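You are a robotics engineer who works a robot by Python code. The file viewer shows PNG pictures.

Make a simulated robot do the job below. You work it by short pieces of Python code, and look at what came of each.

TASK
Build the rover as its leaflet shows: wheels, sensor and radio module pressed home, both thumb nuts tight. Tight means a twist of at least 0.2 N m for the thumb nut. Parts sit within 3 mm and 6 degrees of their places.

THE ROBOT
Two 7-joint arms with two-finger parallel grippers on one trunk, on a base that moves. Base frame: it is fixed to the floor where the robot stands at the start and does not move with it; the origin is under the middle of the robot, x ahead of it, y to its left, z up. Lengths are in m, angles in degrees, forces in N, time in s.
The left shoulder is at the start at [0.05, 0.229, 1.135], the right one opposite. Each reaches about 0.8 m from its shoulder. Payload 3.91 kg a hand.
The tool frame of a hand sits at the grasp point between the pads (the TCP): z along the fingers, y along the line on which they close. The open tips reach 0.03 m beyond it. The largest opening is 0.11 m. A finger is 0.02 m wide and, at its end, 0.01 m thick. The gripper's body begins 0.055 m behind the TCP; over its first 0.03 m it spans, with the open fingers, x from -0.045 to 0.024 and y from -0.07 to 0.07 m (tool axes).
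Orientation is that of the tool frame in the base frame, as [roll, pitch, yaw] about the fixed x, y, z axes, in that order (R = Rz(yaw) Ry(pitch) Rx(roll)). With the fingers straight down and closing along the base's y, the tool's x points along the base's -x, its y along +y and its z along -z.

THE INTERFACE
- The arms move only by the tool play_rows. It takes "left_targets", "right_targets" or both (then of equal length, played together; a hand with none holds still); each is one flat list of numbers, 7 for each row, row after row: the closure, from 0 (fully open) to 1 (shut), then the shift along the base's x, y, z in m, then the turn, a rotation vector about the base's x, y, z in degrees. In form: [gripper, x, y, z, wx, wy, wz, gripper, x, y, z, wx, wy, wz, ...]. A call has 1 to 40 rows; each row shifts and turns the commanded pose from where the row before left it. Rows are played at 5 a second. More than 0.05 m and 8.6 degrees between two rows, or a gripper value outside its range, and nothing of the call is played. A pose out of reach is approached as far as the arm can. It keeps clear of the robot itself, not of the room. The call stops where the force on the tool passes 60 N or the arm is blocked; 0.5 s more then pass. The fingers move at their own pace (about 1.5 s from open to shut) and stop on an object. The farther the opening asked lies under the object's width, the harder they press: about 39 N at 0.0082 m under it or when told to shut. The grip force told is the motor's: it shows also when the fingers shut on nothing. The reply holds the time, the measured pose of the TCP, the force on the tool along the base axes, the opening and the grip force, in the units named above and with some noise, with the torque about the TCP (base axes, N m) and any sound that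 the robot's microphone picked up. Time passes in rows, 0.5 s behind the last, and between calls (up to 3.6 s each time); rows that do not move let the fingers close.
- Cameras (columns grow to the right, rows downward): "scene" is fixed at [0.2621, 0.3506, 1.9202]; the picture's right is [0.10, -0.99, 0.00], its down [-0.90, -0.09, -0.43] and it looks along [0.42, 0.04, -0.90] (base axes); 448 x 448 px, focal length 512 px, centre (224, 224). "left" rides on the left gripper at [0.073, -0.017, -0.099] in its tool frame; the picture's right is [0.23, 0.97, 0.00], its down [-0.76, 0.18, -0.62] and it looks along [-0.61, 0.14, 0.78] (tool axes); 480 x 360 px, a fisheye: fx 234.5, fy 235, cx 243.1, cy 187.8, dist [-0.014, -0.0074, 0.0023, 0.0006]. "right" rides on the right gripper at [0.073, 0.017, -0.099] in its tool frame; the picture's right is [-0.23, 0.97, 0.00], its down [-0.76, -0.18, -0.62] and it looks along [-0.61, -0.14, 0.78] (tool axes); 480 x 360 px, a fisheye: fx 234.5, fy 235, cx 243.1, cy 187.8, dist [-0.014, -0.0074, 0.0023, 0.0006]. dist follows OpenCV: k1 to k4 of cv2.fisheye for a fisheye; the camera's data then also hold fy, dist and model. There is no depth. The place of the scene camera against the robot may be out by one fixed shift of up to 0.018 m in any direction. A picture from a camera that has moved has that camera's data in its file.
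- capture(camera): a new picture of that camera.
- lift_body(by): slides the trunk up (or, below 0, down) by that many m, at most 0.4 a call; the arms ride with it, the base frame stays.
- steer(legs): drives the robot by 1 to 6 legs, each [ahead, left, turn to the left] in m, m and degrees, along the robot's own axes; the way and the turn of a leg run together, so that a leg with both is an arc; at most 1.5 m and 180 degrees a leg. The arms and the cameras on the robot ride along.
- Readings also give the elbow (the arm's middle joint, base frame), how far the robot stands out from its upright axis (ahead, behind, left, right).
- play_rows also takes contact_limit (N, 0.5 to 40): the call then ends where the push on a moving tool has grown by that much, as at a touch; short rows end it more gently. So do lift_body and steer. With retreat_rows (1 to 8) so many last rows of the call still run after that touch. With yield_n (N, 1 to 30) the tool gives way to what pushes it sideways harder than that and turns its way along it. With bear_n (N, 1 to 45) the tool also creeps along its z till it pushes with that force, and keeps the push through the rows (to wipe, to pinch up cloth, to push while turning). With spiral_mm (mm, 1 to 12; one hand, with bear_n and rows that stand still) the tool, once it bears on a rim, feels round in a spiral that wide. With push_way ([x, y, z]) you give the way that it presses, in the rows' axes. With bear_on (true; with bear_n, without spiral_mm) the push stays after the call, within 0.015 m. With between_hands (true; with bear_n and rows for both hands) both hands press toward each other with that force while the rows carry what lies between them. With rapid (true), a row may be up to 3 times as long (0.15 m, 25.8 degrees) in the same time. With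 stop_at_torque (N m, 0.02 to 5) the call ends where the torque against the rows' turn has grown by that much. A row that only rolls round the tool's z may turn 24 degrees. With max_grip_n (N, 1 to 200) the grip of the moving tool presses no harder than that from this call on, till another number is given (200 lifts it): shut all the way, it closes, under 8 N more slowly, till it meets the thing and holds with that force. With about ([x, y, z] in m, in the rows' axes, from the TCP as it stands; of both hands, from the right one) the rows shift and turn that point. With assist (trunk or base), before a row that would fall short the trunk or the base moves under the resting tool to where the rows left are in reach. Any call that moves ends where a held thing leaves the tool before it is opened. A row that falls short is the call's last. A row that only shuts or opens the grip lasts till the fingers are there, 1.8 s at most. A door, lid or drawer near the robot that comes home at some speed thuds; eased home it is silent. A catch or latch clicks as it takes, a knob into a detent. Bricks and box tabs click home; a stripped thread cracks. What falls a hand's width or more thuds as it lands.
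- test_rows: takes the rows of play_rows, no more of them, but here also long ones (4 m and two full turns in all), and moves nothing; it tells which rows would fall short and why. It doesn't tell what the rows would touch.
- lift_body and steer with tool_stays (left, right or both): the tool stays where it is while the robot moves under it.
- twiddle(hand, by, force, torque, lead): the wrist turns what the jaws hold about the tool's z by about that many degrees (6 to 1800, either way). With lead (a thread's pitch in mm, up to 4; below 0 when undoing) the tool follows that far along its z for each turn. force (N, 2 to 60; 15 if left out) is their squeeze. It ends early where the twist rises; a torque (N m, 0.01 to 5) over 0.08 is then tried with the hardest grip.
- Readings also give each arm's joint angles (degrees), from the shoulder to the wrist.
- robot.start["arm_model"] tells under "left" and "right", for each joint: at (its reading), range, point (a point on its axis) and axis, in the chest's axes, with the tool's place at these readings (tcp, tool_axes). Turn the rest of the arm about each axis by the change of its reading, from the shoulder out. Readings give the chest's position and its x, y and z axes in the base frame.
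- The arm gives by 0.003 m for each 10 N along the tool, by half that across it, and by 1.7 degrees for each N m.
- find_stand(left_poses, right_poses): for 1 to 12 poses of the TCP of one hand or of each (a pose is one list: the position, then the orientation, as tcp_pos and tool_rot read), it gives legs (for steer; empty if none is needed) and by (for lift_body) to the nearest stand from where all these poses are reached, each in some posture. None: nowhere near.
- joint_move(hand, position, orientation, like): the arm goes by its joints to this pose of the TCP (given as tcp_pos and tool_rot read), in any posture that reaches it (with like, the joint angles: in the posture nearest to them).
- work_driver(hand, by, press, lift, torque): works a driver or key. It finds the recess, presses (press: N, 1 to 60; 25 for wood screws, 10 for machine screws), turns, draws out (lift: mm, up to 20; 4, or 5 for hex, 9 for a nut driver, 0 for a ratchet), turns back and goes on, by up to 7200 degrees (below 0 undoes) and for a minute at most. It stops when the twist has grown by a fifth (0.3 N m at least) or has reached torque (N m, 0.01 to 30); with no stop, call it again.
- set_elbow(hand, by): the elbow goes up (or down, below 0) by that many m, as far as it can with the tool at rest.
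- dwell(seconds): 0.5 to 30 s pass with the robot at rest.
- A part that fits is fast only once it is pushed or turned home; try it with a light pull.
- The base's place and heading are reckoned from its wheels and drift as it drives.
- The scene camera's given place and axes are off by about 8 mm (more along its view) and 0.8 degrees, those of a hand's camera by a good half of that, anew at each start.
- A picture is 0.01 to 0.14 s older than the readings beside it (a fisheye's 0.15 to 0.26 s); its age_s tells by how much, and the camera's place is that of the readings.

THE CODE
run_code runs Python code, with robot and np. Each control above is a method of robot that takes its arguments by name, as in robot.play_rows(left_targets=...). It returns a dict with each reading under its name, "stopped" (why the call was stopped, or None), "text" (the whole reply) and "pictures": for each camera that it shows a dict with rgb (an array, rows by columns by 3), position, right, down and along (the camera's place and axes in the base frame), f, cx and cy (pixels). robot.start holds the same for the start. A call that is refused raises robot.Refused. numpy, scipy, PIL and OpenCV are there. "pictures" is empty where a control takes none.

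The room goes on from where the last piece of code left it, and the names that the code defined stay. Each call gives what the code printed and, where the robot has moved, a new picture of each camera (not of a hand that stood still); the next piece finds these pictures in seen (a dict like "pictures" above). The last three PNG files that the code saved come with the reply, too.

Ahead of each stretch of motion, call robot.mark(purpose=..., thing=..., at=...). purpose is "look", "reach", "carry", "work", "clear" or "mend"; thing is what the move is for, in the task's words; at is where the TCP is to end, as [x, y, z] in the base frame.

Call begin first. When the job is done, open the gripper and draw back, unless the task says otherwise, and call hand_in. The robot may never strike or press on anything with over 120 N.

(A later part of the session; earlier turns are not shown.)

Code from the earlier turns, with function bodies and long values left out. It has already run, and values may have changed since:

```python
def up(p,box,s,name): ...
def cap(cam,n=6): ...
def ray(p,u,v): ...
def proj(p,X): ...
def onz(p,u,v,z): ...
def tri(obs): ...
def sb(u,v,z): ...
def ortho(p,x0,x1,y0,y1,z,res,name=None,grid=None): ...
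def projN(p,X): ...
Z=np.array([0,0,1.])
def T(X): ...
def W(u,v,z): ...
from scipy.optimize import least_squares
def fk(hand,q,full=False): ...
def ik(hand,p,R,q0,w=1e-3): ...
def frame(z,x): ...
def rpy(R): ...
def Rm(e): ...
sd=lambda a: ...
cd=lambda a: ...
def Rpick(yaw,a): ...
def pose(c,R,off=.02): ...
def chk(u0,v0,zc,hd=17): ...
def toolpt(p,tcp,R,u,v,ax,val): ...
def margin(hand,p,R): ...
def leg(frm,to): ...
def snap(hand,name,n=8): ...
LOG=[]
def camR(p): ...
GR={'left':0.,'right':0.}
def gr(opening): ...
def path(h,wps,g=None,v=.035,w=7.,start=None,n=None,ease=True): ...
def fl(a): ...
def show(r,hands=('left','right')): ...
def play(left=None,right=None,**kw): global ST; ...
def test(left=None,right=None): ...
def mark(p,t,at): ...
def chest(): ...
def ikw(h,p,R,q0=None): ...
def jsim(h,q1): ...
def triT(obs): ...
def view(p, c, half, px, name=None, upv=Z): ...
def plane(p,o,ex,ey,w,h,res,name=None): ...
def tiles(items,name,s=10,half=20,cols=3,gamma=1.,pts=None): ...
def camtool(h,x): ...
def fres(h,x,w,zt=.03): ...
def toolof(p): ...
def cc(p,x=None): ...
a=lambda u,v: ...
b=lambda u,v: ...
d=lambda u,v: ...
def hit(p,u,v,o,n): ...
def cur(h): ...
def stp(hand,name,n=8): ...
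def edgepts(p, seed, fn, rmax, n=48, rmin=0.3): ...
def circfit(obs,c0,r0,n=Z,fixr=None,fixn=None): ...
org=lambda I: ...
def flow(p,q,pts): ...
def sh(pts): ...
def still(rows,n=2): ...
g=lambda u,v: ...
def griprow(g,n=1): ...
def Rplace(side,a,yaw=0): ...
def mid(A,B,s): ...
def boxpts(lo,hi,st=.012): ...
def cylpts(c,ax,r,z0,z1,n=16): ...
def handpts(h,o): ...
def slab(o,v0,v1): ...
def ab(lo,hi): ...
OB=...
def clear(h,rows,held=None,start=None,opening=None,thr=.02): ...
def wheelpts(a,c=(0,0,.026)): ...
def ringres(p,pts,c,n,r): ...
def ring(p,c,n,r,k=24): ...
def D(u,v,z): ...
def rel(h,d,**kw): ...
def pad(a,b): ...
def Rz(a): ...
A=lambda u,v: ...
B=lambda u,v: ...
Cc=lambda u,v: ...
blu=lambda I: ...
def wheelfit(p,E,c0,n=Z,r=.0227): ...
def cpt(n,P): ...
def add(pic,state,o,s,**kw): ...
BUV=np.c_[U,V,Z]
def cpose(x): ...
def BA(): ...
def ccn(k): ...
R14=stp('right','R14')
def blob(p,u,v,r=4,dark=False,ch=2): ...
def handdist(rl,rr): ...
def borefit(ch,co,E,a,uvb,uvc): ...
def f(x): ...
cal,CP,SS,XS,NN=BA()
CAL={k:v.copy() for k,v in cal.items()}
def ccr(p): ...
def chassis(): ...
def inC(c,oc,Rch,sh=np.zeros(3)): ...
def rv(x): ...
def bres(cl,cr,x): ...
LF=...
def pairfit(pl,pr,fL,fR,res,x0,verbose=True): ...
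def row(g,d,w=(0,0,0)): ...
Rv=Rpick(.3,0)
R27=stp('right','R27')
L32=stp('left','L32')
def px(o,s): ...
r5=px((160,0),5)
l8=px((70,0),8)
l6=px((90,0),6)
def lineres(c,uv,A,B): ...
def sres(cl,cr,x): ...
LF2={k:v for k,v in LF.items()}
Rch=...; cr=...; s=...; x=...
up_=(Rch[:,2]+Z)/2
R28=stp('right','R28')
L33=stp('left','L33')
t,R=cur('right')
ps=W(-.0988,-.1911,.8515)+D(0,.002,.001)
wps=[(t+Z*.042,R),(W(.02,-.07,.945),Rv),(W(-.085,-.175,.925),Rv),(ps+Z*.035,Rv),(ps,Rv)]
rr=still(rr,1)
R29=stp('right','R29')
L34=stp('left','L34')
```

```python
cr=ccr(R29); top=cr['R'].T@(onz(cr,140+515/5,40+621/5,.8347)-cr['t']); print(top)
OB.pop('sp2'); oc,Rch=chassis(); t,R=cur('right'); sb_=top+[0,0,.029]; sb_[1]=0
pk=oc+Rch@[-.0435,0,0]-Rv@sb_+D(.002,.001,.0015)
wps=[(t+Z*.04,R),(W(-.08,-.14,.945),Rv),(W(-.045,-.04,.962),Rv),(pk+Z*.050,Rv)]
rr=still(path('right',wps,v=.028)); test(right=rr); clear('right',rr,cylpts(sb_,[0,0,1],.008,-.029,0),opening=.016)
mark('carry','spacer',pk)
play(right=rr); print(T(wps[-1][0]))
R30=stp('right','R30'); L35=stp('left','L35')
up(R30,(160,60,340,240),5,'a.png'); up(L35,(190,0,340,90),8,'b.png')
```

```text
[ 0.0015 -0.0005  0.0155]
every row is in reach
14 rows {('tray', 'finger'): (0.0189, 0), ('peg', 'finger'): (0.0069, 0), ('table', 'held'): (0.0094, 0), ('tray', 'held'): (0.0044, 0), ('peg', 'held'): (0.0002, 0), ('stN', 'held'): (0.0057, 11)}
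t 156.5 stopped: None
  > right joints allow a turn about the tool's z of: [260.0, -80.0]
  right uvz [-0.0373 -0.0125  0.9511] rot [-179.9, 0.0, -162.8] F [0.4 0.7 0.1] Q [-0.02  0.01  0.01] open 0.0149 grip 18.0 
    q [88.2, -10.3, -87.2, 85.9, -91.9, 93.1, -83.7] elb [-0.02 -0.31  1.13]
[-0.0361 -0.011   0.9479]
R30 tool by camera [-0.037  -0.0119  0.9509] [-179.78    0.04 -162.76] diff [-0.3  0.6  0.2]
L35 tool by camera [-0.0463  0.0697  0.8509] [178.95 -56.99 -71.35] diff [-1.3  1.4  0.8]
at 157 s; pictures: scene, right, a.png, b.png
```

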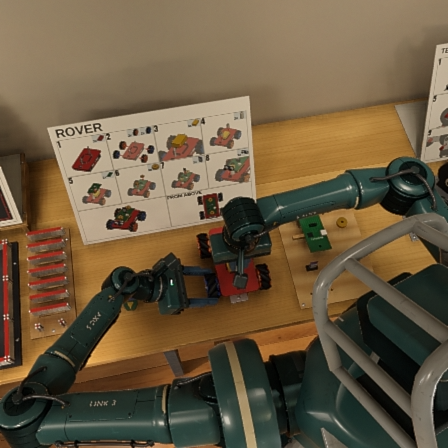

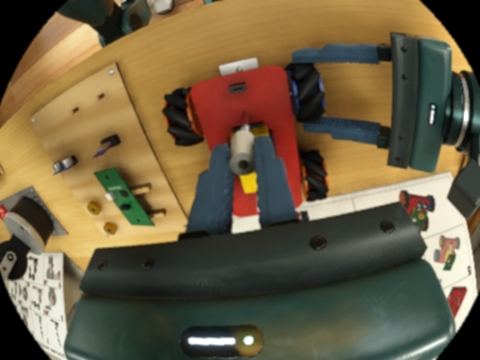

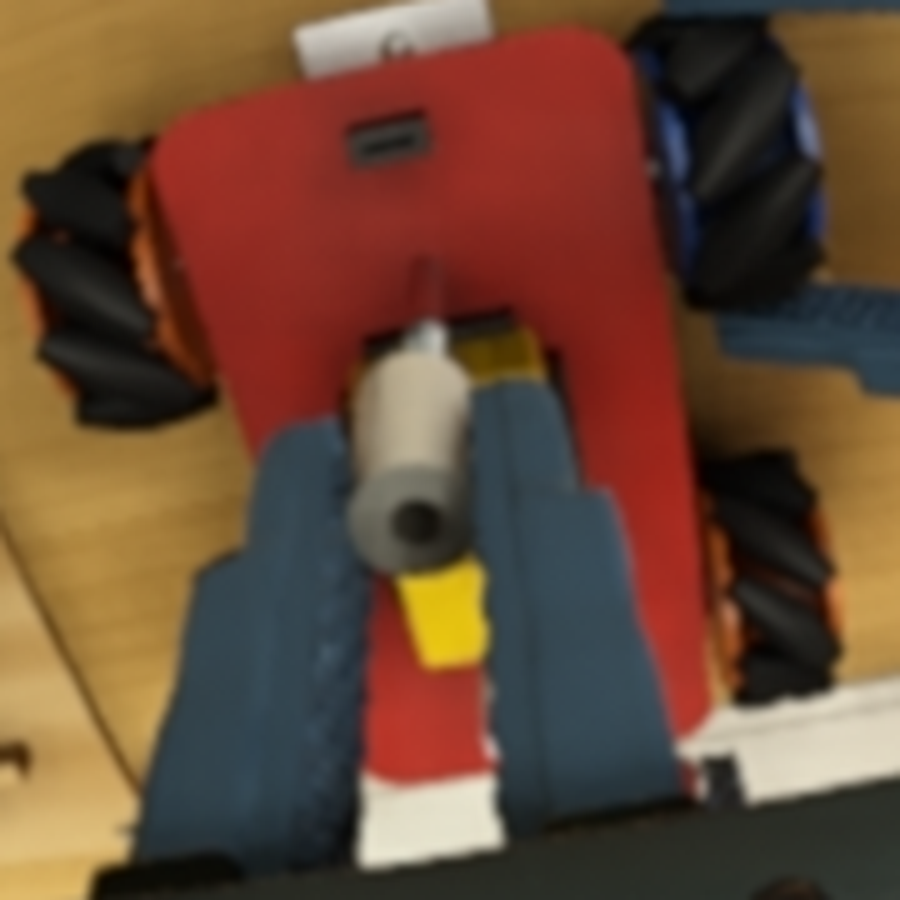

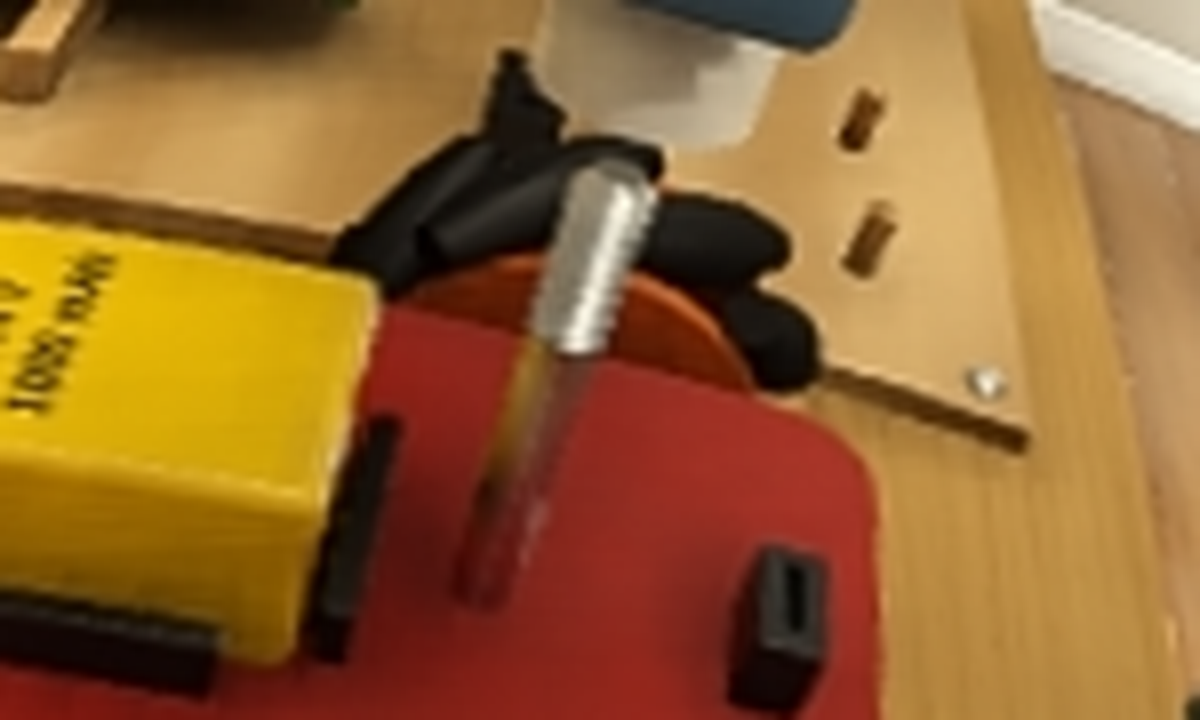

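```python
r5=px((160,60),5); l8=px((190,0),8)
def sres(cl,cr,x):
    b_=x[:3]/1000; n=cr['R'][:,2]; r_=x[3]/1000
    return np.concatenate([proj(cr,b_-n*.028)-r5(415,521),ringres(cr,[r5(357,395),r5(378,360),r5(415,349),r5(448,360)],b_,n,r_),ringres(cl,[l8(531,58),l8(565,108),l8(680,149),l8(720,149),l8(749,132)],b_,n,r_),[lineres(cr,r5(429,330),[-.0435,0,.02],[-.0435,0,.04]),(x[3]-8)*2]])
x,(cl,cr),Rch,s=pairfit(L35,R30,LF,{'so_':r5(391,146),'sb_N':r5(427,270)},sres,[-43.5,0,50,8])
print((s.fun[:-12]*.4).round(1)); print('in tool',cr['R'].T@(x[:3]/1000-cr['t']),'axis',cr['R'][:,2])
```

```text
cam corr [-0.88 -1.34 -2.97 -0.02  0.03 -0.01  0.25 -0.15 -0.42  0.23 -0.03 -0.06] rms 0.384 
 x [-43.64  -1.36  51.75   8.18] sd [0.2  0.32 0.29 0.11]
[ 0.1  0.1  0.2 -0.2 -0.7 -0.1  0.  -0.1 -0.4 -0.1  0.  -0.5  0.4 -0.5  0.4  0.3 -0.5 -0.   0.   0.2  0.5  0.9 -0.1 -1.  -0.1  0.6  0.6  0.1 -0.2
 -0.1  0.2  0.2 -0.4  0.4  0.4]
in tool [ 0.0019 -0.0005  0.0439] axis [ 0.005  -0.0151 -0.9999]
at 157 s; pictures: none, as the robot has not moved
```

```python
up_=(Rch[:,2]+Z)/2
rr=np.array([row(1,Rch@[.0001,.0013,-.004])]+[row(1,-up_*d_) for d_ in (.002,.003,.004,.005,.005,.005,.005,.005,.005,.004,.003,.002)])
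play(right=still(rr,1),contact_limit=4)
R31=stp('right','R31'); L36=stp('left','L36')
up(R31,(160,60,340,240),4,'a.png'); up(L36,(190,0,340,90),6,'b.png')
```

```text
t 159.5 stopped: None
  > right joints allow a turn about the tool's z of: [260.0, -80.0]
  right uvz [-0.0372 -0.0092  0.8978] rot [-179.8, -0.2, -162.8] F [-0.8 -2.   1. ] Q [-0.03 -0.    0.01] open 0.0149 grip 17.8 
    q [83.6, -10.7, -92.4, 84.6, -96.0, 88.4, -84.2] elb [-0.03 -0.31  1.1 ]
R31 tool by camera [-0.0366 -0.0104  0.899 ] [-179.63   -0.18 -162.83] diff [-0.6 -1.2 -1.2]
L36 tool by camera [-0.0463  0.0699  0.851 ] [178.95 -56.97 -71.36] diff [-1.3  1.4  0.7]
at 160 s; pictures: scene, right, a.png, b.png
```

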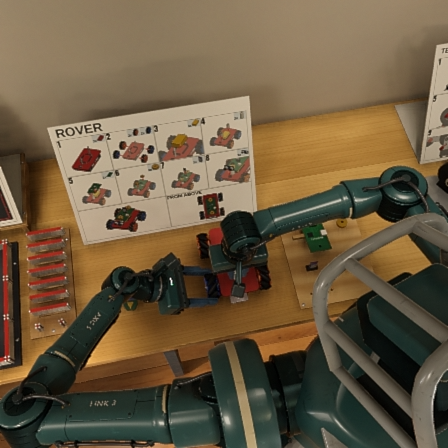

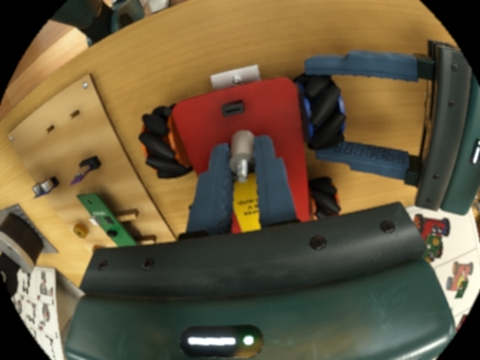

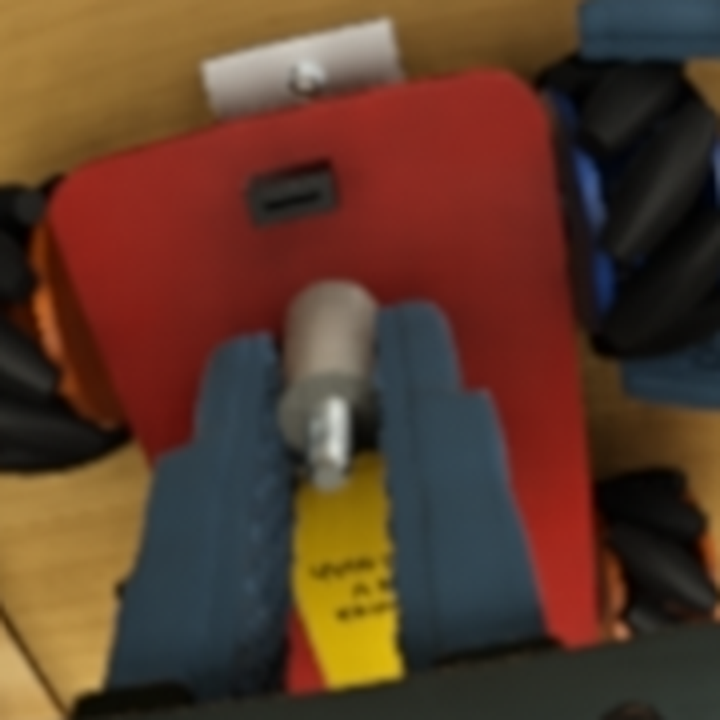

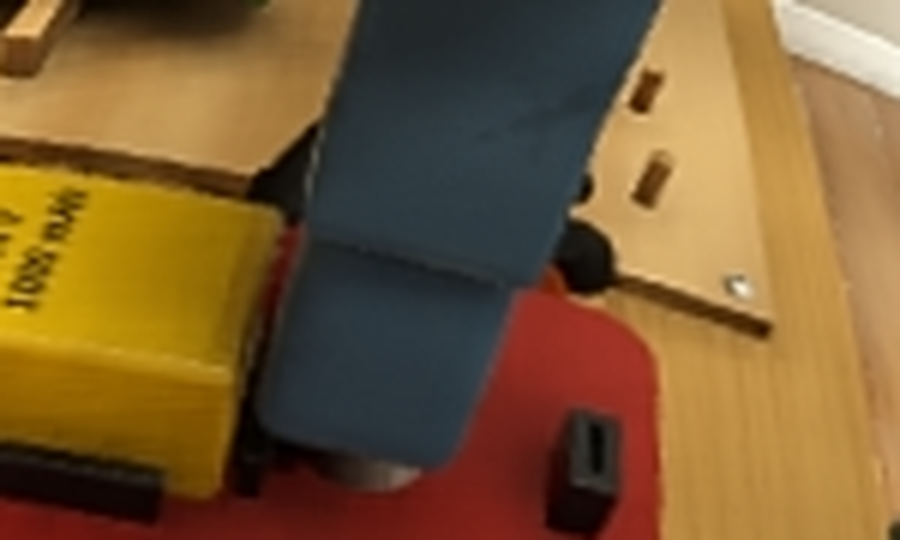

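```python
bu=XS['bFL']+XS['bFR']-XS['bNL']-XS['bNR']; bu[2]*=.3; bu/=np.linalg.norm(bu); bv=XS['bFL']+XS['bNL']-XS['bFR']-XS['bNR']; bv-=bu*(bu@bv); bv/=np.linalg.norm(bv); bn=np.cross(bu,bv)
RB=np.c_[bu,bv,bn]; ob=np.mean([XS[k] for k in ('bFL','bFR','bNL','bNR','hN','hF')],0); print(T(ob),rpy(BUV.T@RB))
for k in ('bFL','bFR','bNL','bNR','hN','hF','bsock'): print(k,RB.T@(XS[k]-ob))
print('white',[RB.T@(hit(cc(R14),315+u/7,v/7,ob+bn*.008,bn)-ob) for u,v in [(442,806),(510,860)]])
Rn=frame(-bn,-bu); pn=ob+RB@[.0105,0,.0015]-Rn[:,2]*.03
t,R=cur('right'); OB.pop('board')
wps=[(t+Z*.042,R),(W(-.01,-.08,.945),mid(R,Rn,.2)),(W(.055,-.21,.925),Rn),(pn-Rn[:,2]*.028,Rn)]
rr=np.vstack([griprow(gr(.032)),path('right',wps,g=gr(.032),v=.03)]); rr=still(rr,2)
test(right=rr); clear('right',rr)
mark('reach','circuit board',pn)
play(right=rr); print(T(wps[-1][0]))
R32=stp('right','R32'); L37=stp('left','L37')
up(R32,(160,30,340,190),7,'a.png'); up(L37,(90,0,310,130),6,'b.png')
```

```text
[ 0.0553 -0.2173  0.8157] [14.5713 -0.3373  4.5786]
bFL [0.0557 0.0287 0.0004]
bFR [ 0.0563 -0.0282  0.0002]
bNL [-0.0558  0.0286 -0.0013]
bNR [-0.0554 -0.0289 -0.001 ]
hN [-0.044  -0.0003  0.0001]
hF [0.0433 0.     0.0015]
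bsock [ 0.0098 -0.0002  0.008 ]
white [array([-0.0214, -0.0275,  0.008 ]), array([-0.0073, -0.0107,  0.008 ])]
every row is in reach
16 rows {('chassis', 'finger'): (0.0138, 0), ('stN', 'finger'): (0.0124, 0), ('batt', 'finger'): (-0.0004, 0)}
t 163.3 stopped: None
  > right joints allow a turn about the tool's z of: [290.0, -50.0]
  right uvz [ 0.0683 -0.2304  0.8716] rot [165.1, 0.5, -158.3] F [0.3 0.9 0. ] Q [ 0.01 -0.04 -0.01] open 0.0321 grip 0.0 
    q [75.1, 35.1, -85.4, 101.9, -96.0, 75.2, -118.8] elb [-0.07 -0.55  1.07]
[ 0.0666 -0.2314  0.8734]
R32 tool by camera [ 0.0679 -0.2313  0.8724] [ 165.04    0.47 -158.36] diff [ 0.4 -0.6 -1. ]
L37 tool by camera [-0.0463  0.0699  0.8509] [178.93 -56.98 -71.34] diff [-1.9  0.2  1.2]
at 163 s; pictures: scene, right, a.png, b.png
```

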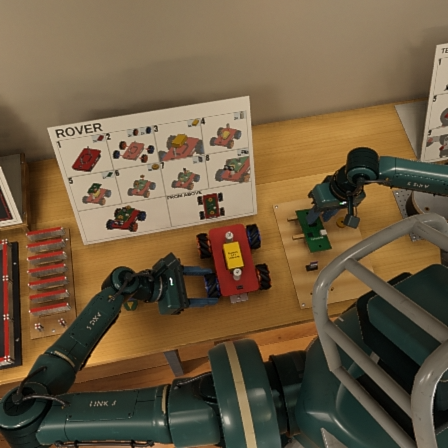

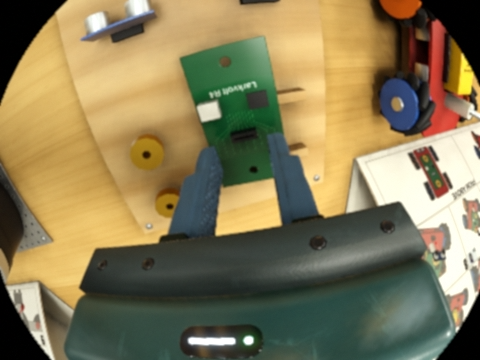

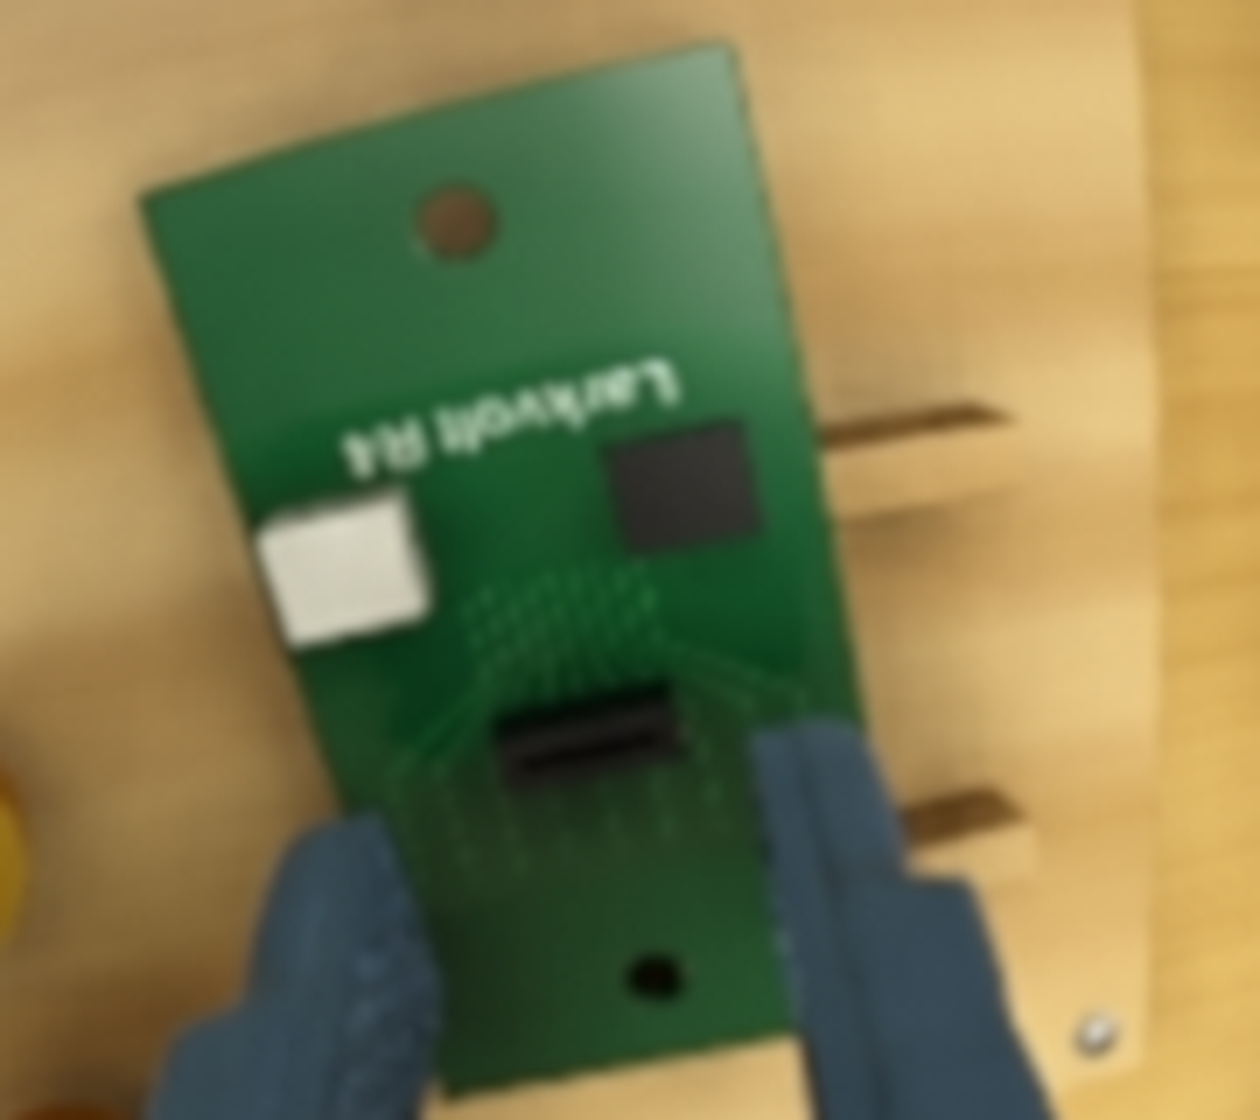

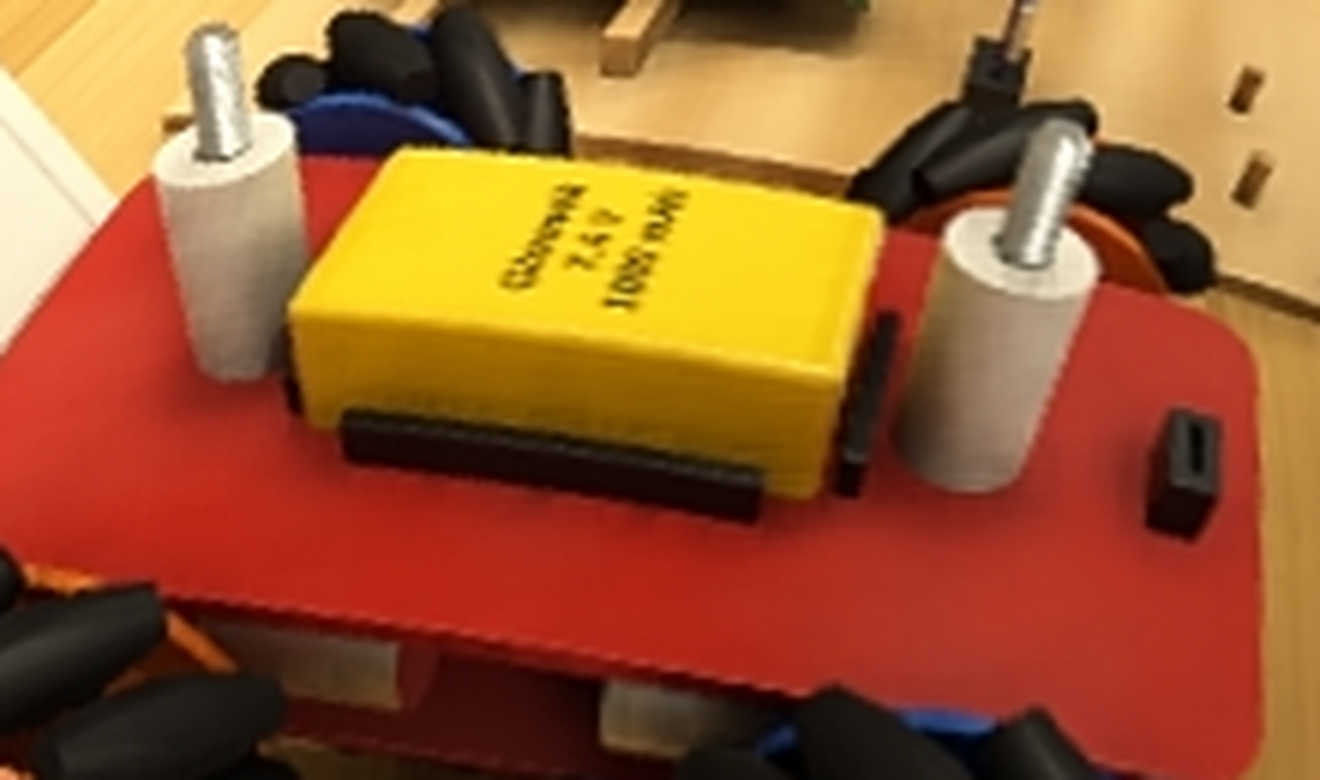

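```python
BM=dict(NR=[-55.8,-28.6,0],NL=[-55.8,28.6,0],FR=[55.8,-28.6,0],FL=[55.8,28.6,0],hN=[-43.6,0,-.8],hF=[43.6,0,-.8],so=[9.8,0,7.8])
def pnp(c,model,obs,R0_,t0,wr=1.):
    def f(x):
        R=rv(x[3:])@R0_; return np.concatenate([(proj(c,t0+x[:3]/1000+R@np.array(model[k])/1000)-uv)/.4 for k,uv in obs.items()]+[x[3:]/wr])
    s=least_squares(f,np.zeros(6)); print('res',(s.fun[:-3]*.4).round(1),'rot',s.x[3:].round(2)); return t0+s.x[:3]/1000,rv(s.x[3:])@R0_
r7=px((160,30),7); ct=camtool('right',CAL['right'])
tb,Rbt=pnp(ct,BM,dict(NR=r7(136,196),NL=r7(731,41),FR=r7(441,1101),hN=r7(457,222),hF=r7(655,977),so=r7(596,750)),np.diag([-1,1,-1.]),np.array([.01,0,.06]))
print(tb,'socket base',tb+Rbt@[.0098,0,0])
print('socket corners',[Rbt.T@(hit(ct,*r7(*x),tb+Rbt[:,2]*.0078,Rbt[:,2])-tb) for x in [(497,745),(505,792),(688,757),(678,708)]])
```

```text
res [-0.2 -0.3  0.3 -0.1  0.7  0.4  0.3  0.5 -0.1 -0.4 -1.  -0.1] rot [ 0.44 -0.25  0.07]
[0.0115 0.0002 0.0581] socket base [0.0017 0.0002 0.0581]
socket corners [array([ 0.0071, -0.0089,  0.0078]), array([ 0.0125, -0.0095,  0.0078]), array([0.0128, 0.0095, 0.0078]), array([0.0073, 0.0096, 0.0078])]
at 163 s; pictures: none, as the robot has not moved
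```

```python
t,R=cur('right')
rr=np.array([row(GR['right'],R@[.0015*k,0,d_]) for k,d_ in ((.5,.004),(.5,.005),(0,.005),(0,.005),(0,.004),(0,.0025),(0,.0015))])
play(right=rr,contact_limit=2.5)
play(right=griprow(1,2),max_grip_n=28)
R33=stp('right','R33')
up(R33,(140,20,340,210),6,'a.png')
```

```text
t 165.1 stopped: None
  > right joints allow a turn about the tool's z of: [310.0, -50.0]
  right uvz [ 0.0643 -0.2249  0.8473] rot [165.1, 0.5, -158.3] F [ 0.1  0.6 -0.1] Q [-0.03 -0.01  0.  ] open 0.0321 grip 0.1 
    q [72.8, 33.8, -86.8, 100.6, -98.7, 72.9, -118.6] elb [-0.07 -0.54  1.06]
t 166.3 stopped: None
  > right joints allow a turn about the tool's z of: [310.0, -50.0]
  right uvz [ 0.0643 -0.2249  0.8473] rot [165.1, 0.5, -158.3] F [-0.2 -0.4  0. ] Q [ 0.01  0.04 -0.02] open 0.0179 grip 24.1 
    q [72.8, 33.8, -86.9, 100.6, -98.7, 72.9, -118.6] elb [-0.07 -0.54  1.06]
R33 tool by camera [ 0.0659 -0.225   0.8474] [ 165.06    0.56 -158.32] diff [-1.6 -0.1 -0.1]
at 166 s; pictures: scene, right, a.png
```

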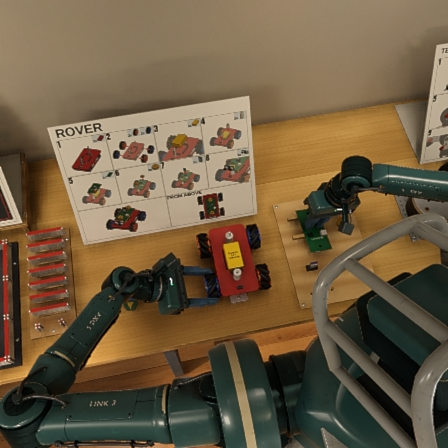

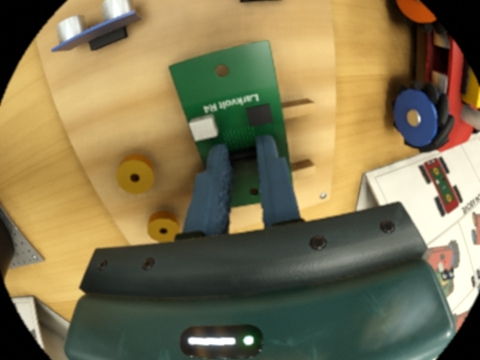

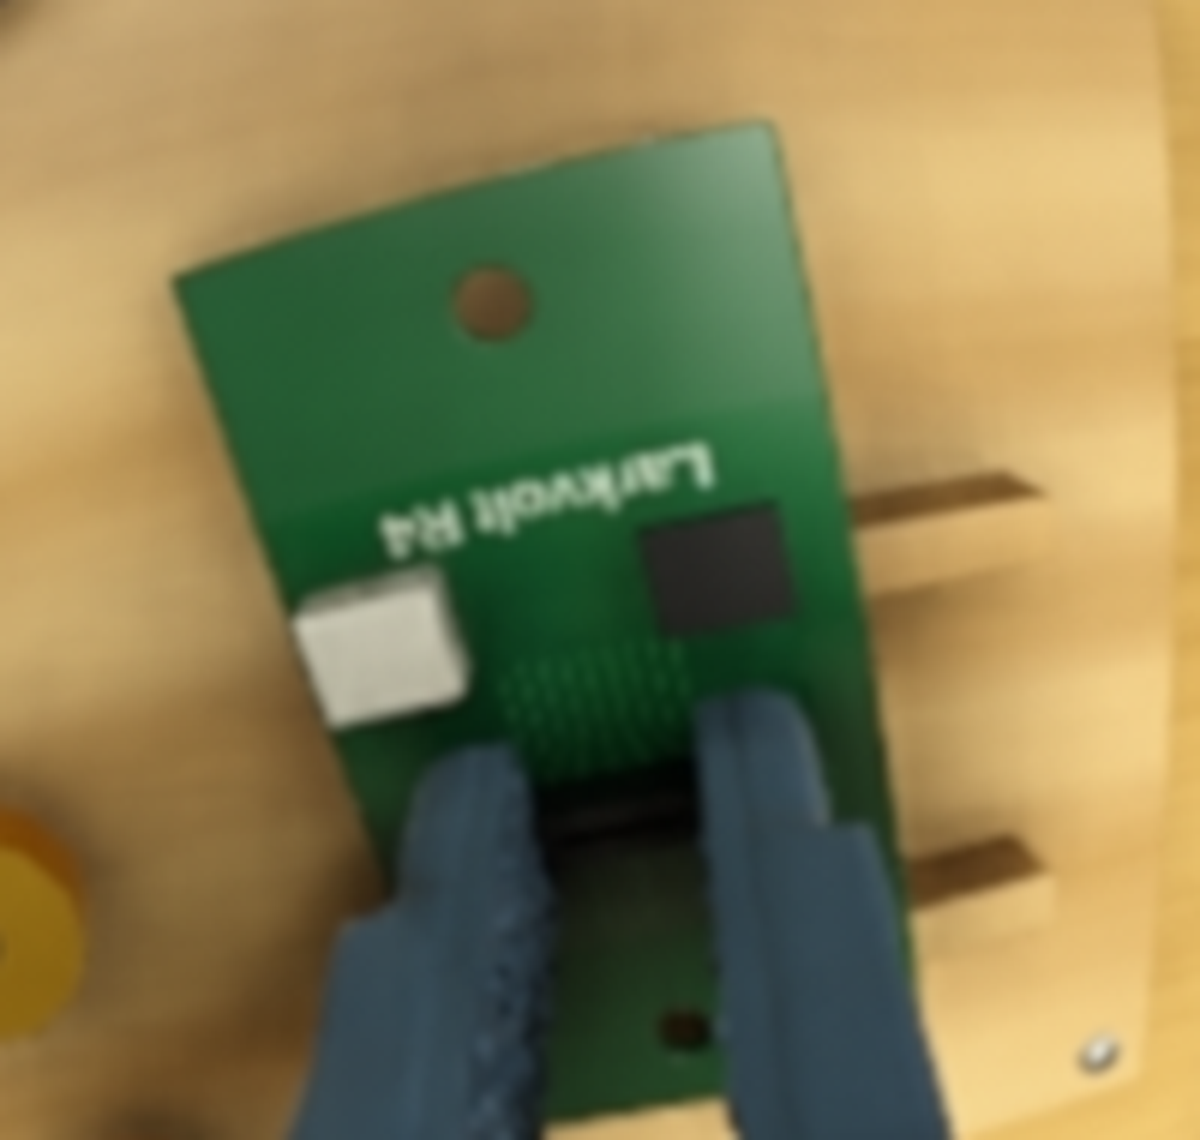

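```python
oc,Rch=chassis(); t,R=cur('right'); Rv2=frame(-(Z*.6+Rch[:,2]*.4),-Rch[:,0]); print(rpy(BUV.T@Rch))
pk=oc+Rch@[.0098,0,.0296]-Rv2[:,2]*.031+D(.0015,.0005,.0015)
wps=[(t-R[:,2]*.02+Z*.01,R),(W(.055,-.19,.925),mid(R,Rv2,.6)),(W(.02,-.06,.952),Rv2),(pk+Z*.022,Rv2)]
rr=still(path('right',wps,v=.024)); test(right=rr); clear('right',rr,boxpts([-.046,-.029,.031],[.066,.029,.033],.005),opening=.018)
mark('carry','circuit board',pk)
play(right=rr); print(T(wps[-1][0]))
R34=stp('right','R34'); L38=stp('left','L38')
up(R34,(140,20,340,210),6,'a.png'); up(L38,(60,0,330,110),5.2,'b.png')
```

```text
[0.4481 0.2645 0.3212]
every row is in reach
16 rows {('table', 'finger'): (0.0169, 0), ('tray', 'finger'): (0.0119, 0), ('table', 'held'): (0.0106, 0), ('tray', 'held'): (0.0056, 0), ('stN', 'held'): (0.0049, 15), ('stF', 'held'): (0.0047, 13)}
t 169.7 stopped: None
  > right joints allow a turn about the tool's z of: [270.0, -70.0]
  right uvz [ 0.0161 -0.0091  0.9344] rot [179.7, 0.1, -162.8] F [-0.4  0.7 -1.3] Q [-0.01 -0.06  0.01] open 0.0179 grip 24.0 
    q [86.7, -11.0, -88.0, 74.8, -93.8, 91.4, -94.1] elb [-0.02 -0.31  1.12]
[ 0.0155 -0.0115  0.9358]
R34 tool by camera [ 0.0172 -0.0092  0.9357] [ 179.76    0.03 -162.82] diff [-1.  -0.  -1.3]
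L38 tool by camera [-0.0463  0.0698  0.8509] [178.91 -56.98 -71.29] diff [-1.9  0.2  1.2]
at 170 s; pictures: scene, right, a.png, b.png
```

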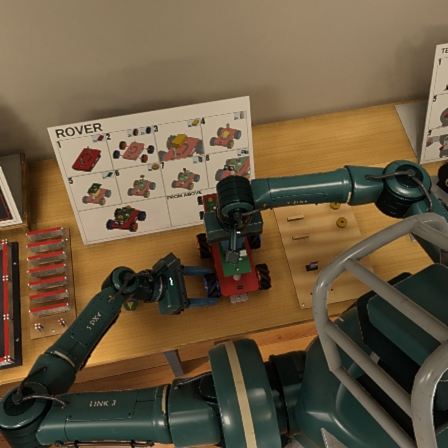

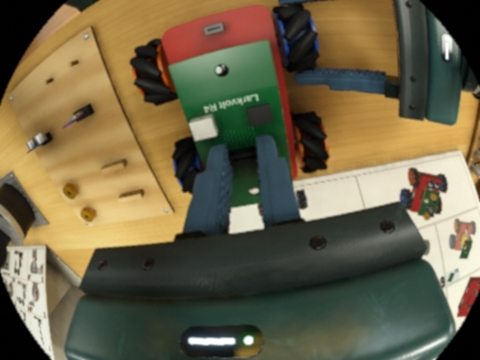

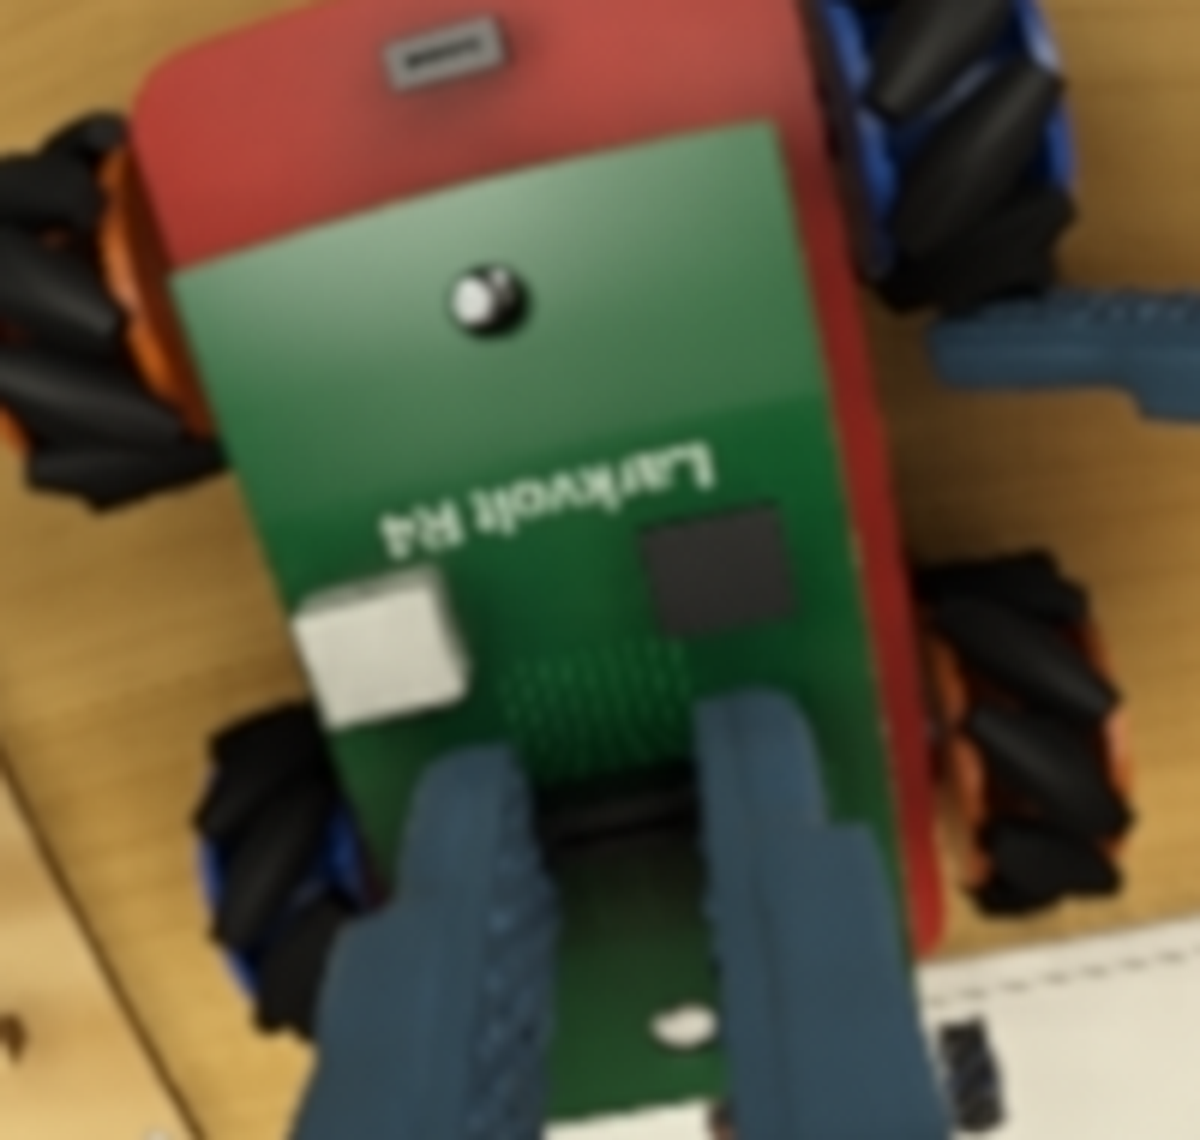

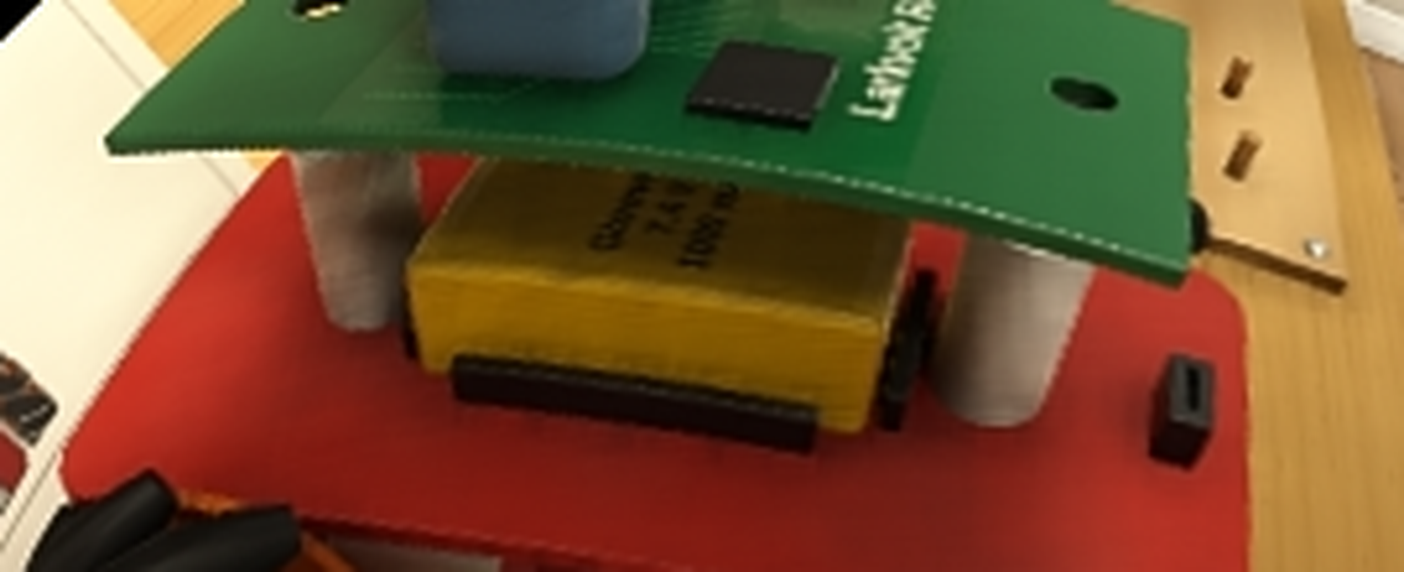

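```python
r6=px((140,20),6); l5=px((60,0),5.2)
BM['hNt']=[-43.5,0,0];BM['hFt']=[43.5,0,0];BM['hN']=[-43.5,0,-.8];BM['hF']=[43.5,0,-.8]
def bdres(cl,cr,x):
    P_=lambda k:(x[:3]+rv(x[3:6])@(np.array(BM[k])*([x[6]/55.8,x[7]/28.6,1] if len(k)==2 and k[0] in 'NF' else 1)))/1000
    o=[proj(cl,P_(k))-l5(*uv) for k,uv in dict(FL=(104,140),NL=(1190,267),NR=(1190,29),hNt=(1084,93),hFt=(320,6)).items()]
    o+=[proj(cr,P_(k))-r6(*uv) for k,uv in dict(NR=(169,277),NL=(773,118),hN=(492,302),hF=(684,1027)).items()]
    return np.r_[np.ravel(o),(x[6]-55.8),(x[7]-28.6),lineres(cr,r6(630,1110),P_('FL'),P_('FR')),lineres(cr,r6(912,950),P_('FL'),P_('NL'))]
x,(cl,cr),Rch,s=pairfit(L38,R34,LF,{'so_':r6(445,52),'st_N':r6(470,301)},bdres,[0,0,51,0,0,0,55.8,28.6])
print((s.fun[:-12]*.4).round(1))
for k in ('hN','hF'): print(k,x[:3]+rv(x[3:6])@BM[k])
```

```text
cam corr [-2.67 -0.09 -2.12  0.02  0.04 -0.04  0.3  -0.27 -0.53  0.15  0.07 -0.22] rms 0.34 
 x [ 0.18  2.75 49.37  0.02 -0.6  -0.06 55.44 28.59] sd [0.18 0.26 0.24 0.45 0.22 0.22 0.15 0.15]
[ 0.   0.3 -0.4 -0.1 -0.5 -0.   0.  -0.1 -0.5 -0.1  0.1 -0.5  0.5 -0.6  0.4  0.3 -0.6  0.1 -0.   0.2  0.5  0.9 -0.  -0.1  0.2  0.  -0.5 -0.4 -0.4
  0.1  0.6 -0.2 -0.1 -0.3  0.1 -0.   0.2  0.3  0.3 -0.5 -0.4 -0.  -0.2 -0.2]
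hN [-43.312    2.7942  48.1155]
hF [43.6831  2.6987 49.0282]
at 170 s; pictures: none, as the robot has not moved
```

```python
up_=(Rch[:,2]+Z)/2
rr=np.array([row(1,Rch@[-.0002,-.0027,-.0005])]+[row(1,-up_*d_) for d_ in (.001,.002,.002,.003,.004,.004,.0025,.0018)])
play(right=still(rr,2),contact_limit=3)
R35=stp('right','R35'); L39=stp('left','L39')
up(R35,(140,20,340,210),5,'a.png'); up(L39,(60,0,330,110),5.2,'b.png')
```

```text
t 171.2 stopped: stopped in row 5 (right hand): the force on the tool changed by as much as was asked; the commanded pose now lies on the row's line, as far along as the tool got
  > right joints allow a turn about the tool's z of: [270.0, -70.0]
  > stopped in row 5 (right hand): the force on the tool changed by as much as was asked; the commanded pose now lies on the row's line, as far along as the tool got
  right uvz [ 0.0144 -0.0128  0.9334] rot [179.7, 0.0, -162.9] F [0.  0.7 0.4] Q [ 0.05  0.03 -0.05] open 0.0179 grip 24.3 
    q [86.5, -10.3, -88.1, 75.9, -93.8, 91.2, -93.6] elb [-0.02 -0.31  1.12]
R35 tool by camera [ 0.0141 -0.0115  0.9344] [ 179.63   -0.07 -162.87] diff [ 0.3  1.3 -1. ]
L39 tool by camera [-0.0463  0.0698  0.8509] [178.9  -56.98 -71.28] diff [-1.9  0.2  1.2]
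at 171 s; pictures: scene, right, a.png, b.png
```

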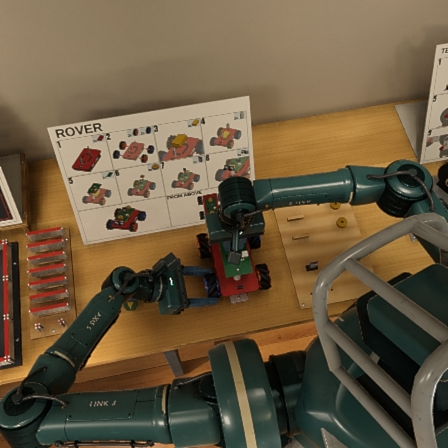

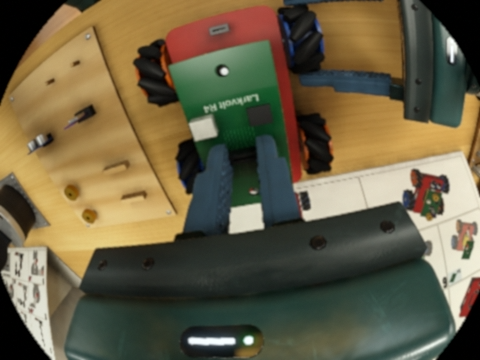

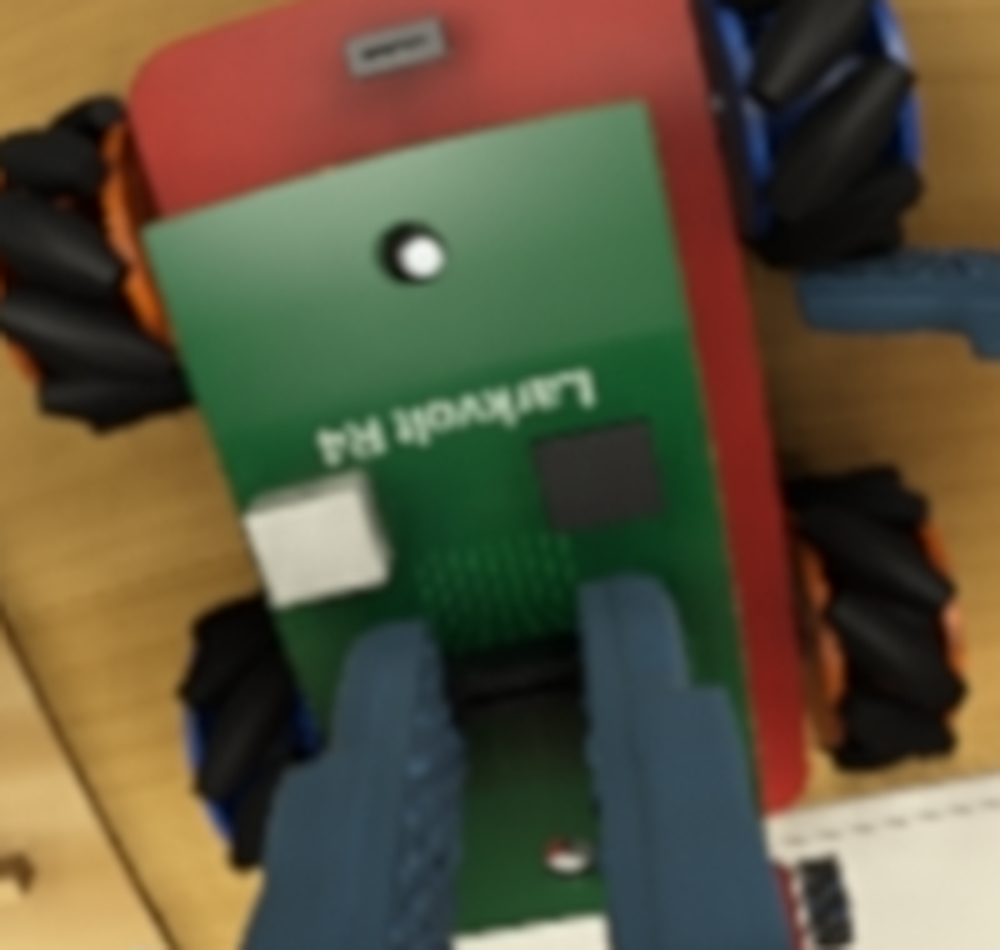

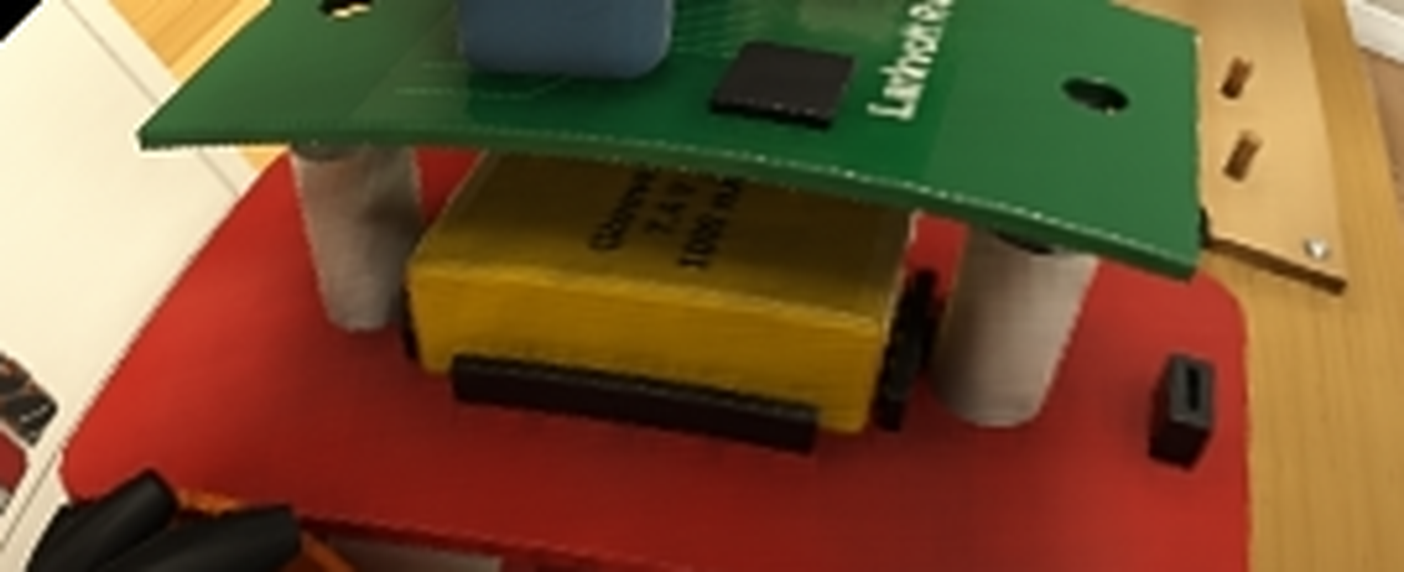

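```python
r5=px((140,20),5)
def bdres(cl,cr,x):
    P_=lambda k:(x[:3]+rv(x[3:6])@(np.array(BM[k])*([55.44/55.8,1,1] if len(k)==2 and k[0] in 'NF' else 1)))/1000
    o=[proj(cl,P_(k))-l5(*uv) for k,uv in dict(FL=(137,135),NL=(1199,261),NR=(1199,32),hNt=(1094,95),hFt=(347,6)).items()]
    o+=[proj(cr,P_(k))-r5(*uv) for k,uv in dict(NR=(142,230),NL=(645,98),hN=(411,252),hF=(570,856)).items()]
    return np.ravel(o)
x,(cl,cr),Rch,s=pairfit(L39,R35,LF,{'so_':r5(395,47),'st_N':r5(423,257)},bdres,[0,0,51,0,0,0])
print((s.fun[18:-12]*.4).round(1))
for k in ('hN','hF'): print(k,x[:3]+rv(x[3:6])@BM[k])
for r in LOG[-12:]: print(r['time'],np.round(r['chest position'],4),r['robot x, y, heading'],r['trunk travel left (down, up)'],T(r['left_tcp_pos']))
```

```text
cam corr [-1.08 -1.33 -2.75 -0.01 -0.03 -0.03  0.31 -0.27 -0.54  0.12  0.04 -0.19] rms 0.36400000000000005 
 x [-1.24 -0.79 47.58  0.2  -0.2  -0.3 ] sd [0.15 0.24 0.23 0.44 0.22 0.21]
[-0.   0.2  0.5  0.9 -0.1 -0.2  0.2  0.3 -0.7 -0.3 -0.2 -0.1  0.6 -0.2 -0.3 -0.2  0.2  0.1  0.1  0.2  0.2 -0.6]
hN [-44.7388  -0.5606  46.6309]
hF [42.2595 -1.0146 46.9388]
137.1 [0.36   0.1091 1.1333] [0.3589, 0.1058, 17.4] [-0.354, 0.149] [-0.045   0.0694  0.8524]
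142.2 [0.36   0.1092 1.1332] [0.3589, 0.1058, 17.4] [-0.354, 0.149] [-0.045   0.0697  0.8524]
145.5 [0.3601 0.1092 1.1332] [0.3589, 0.1057, 17.3] [-0.354, 0.149] [-0.045   0.0696  0.8524]
148.9 [0.36   0.1092 1.1332] [0.3589, 0.1058, 17.4] [-0.354, 0.149] [-0.045   0.0696  0.8524]
153.6 [0.3601 0.1093 1.1332] [0.3589, 0.1058, 17.4] [-0.354, 0.149] [-0.0449  0.0698  0.8524]
156.5 [0.3601 0.1092 1.1332] [0.3589, 0.1057, 17.3] [-0.354, 0.149] [-0.0449  0.0697  0.8524]
159.5 [0.36   0.109  1.1332] [0.3589, 0.1057, 17.3] [-0.354, 0.149] [-0.0449  0.0698  0.8524]
163.3 [0.36   0.1093 1.1332] [0.3589, 0.1058, 17.4] [-0.354, 0.149] [-0.0461  0.0699  0.8531]
165.1 [0.3601 0.1093 1.1332] [0.3589, 0.1058, 17.4] [-0.354, 0.149] [-0.0461  0.0699  0.8531]
166.3 [0.3601 0.1093 1.1332] [0.3589, 0.1058, 17.4] [-0.354, 0.149] [-0.0461  0.0698  0.8531]
169.7 [0.3601 0.1093 1.1332] [0.3589, 0.1057, 17.3] [-0.354, 0.149] [-0.0461  0.0698  0.8531]
171.2 [0.3601 0.1093 1.1332] [0.3589, 0.1058, 17.3] [-0.354, 0.149] [-0.0461  0.0698  0.8531]
at 171 s; pictures: none, as the robot has not moved
```

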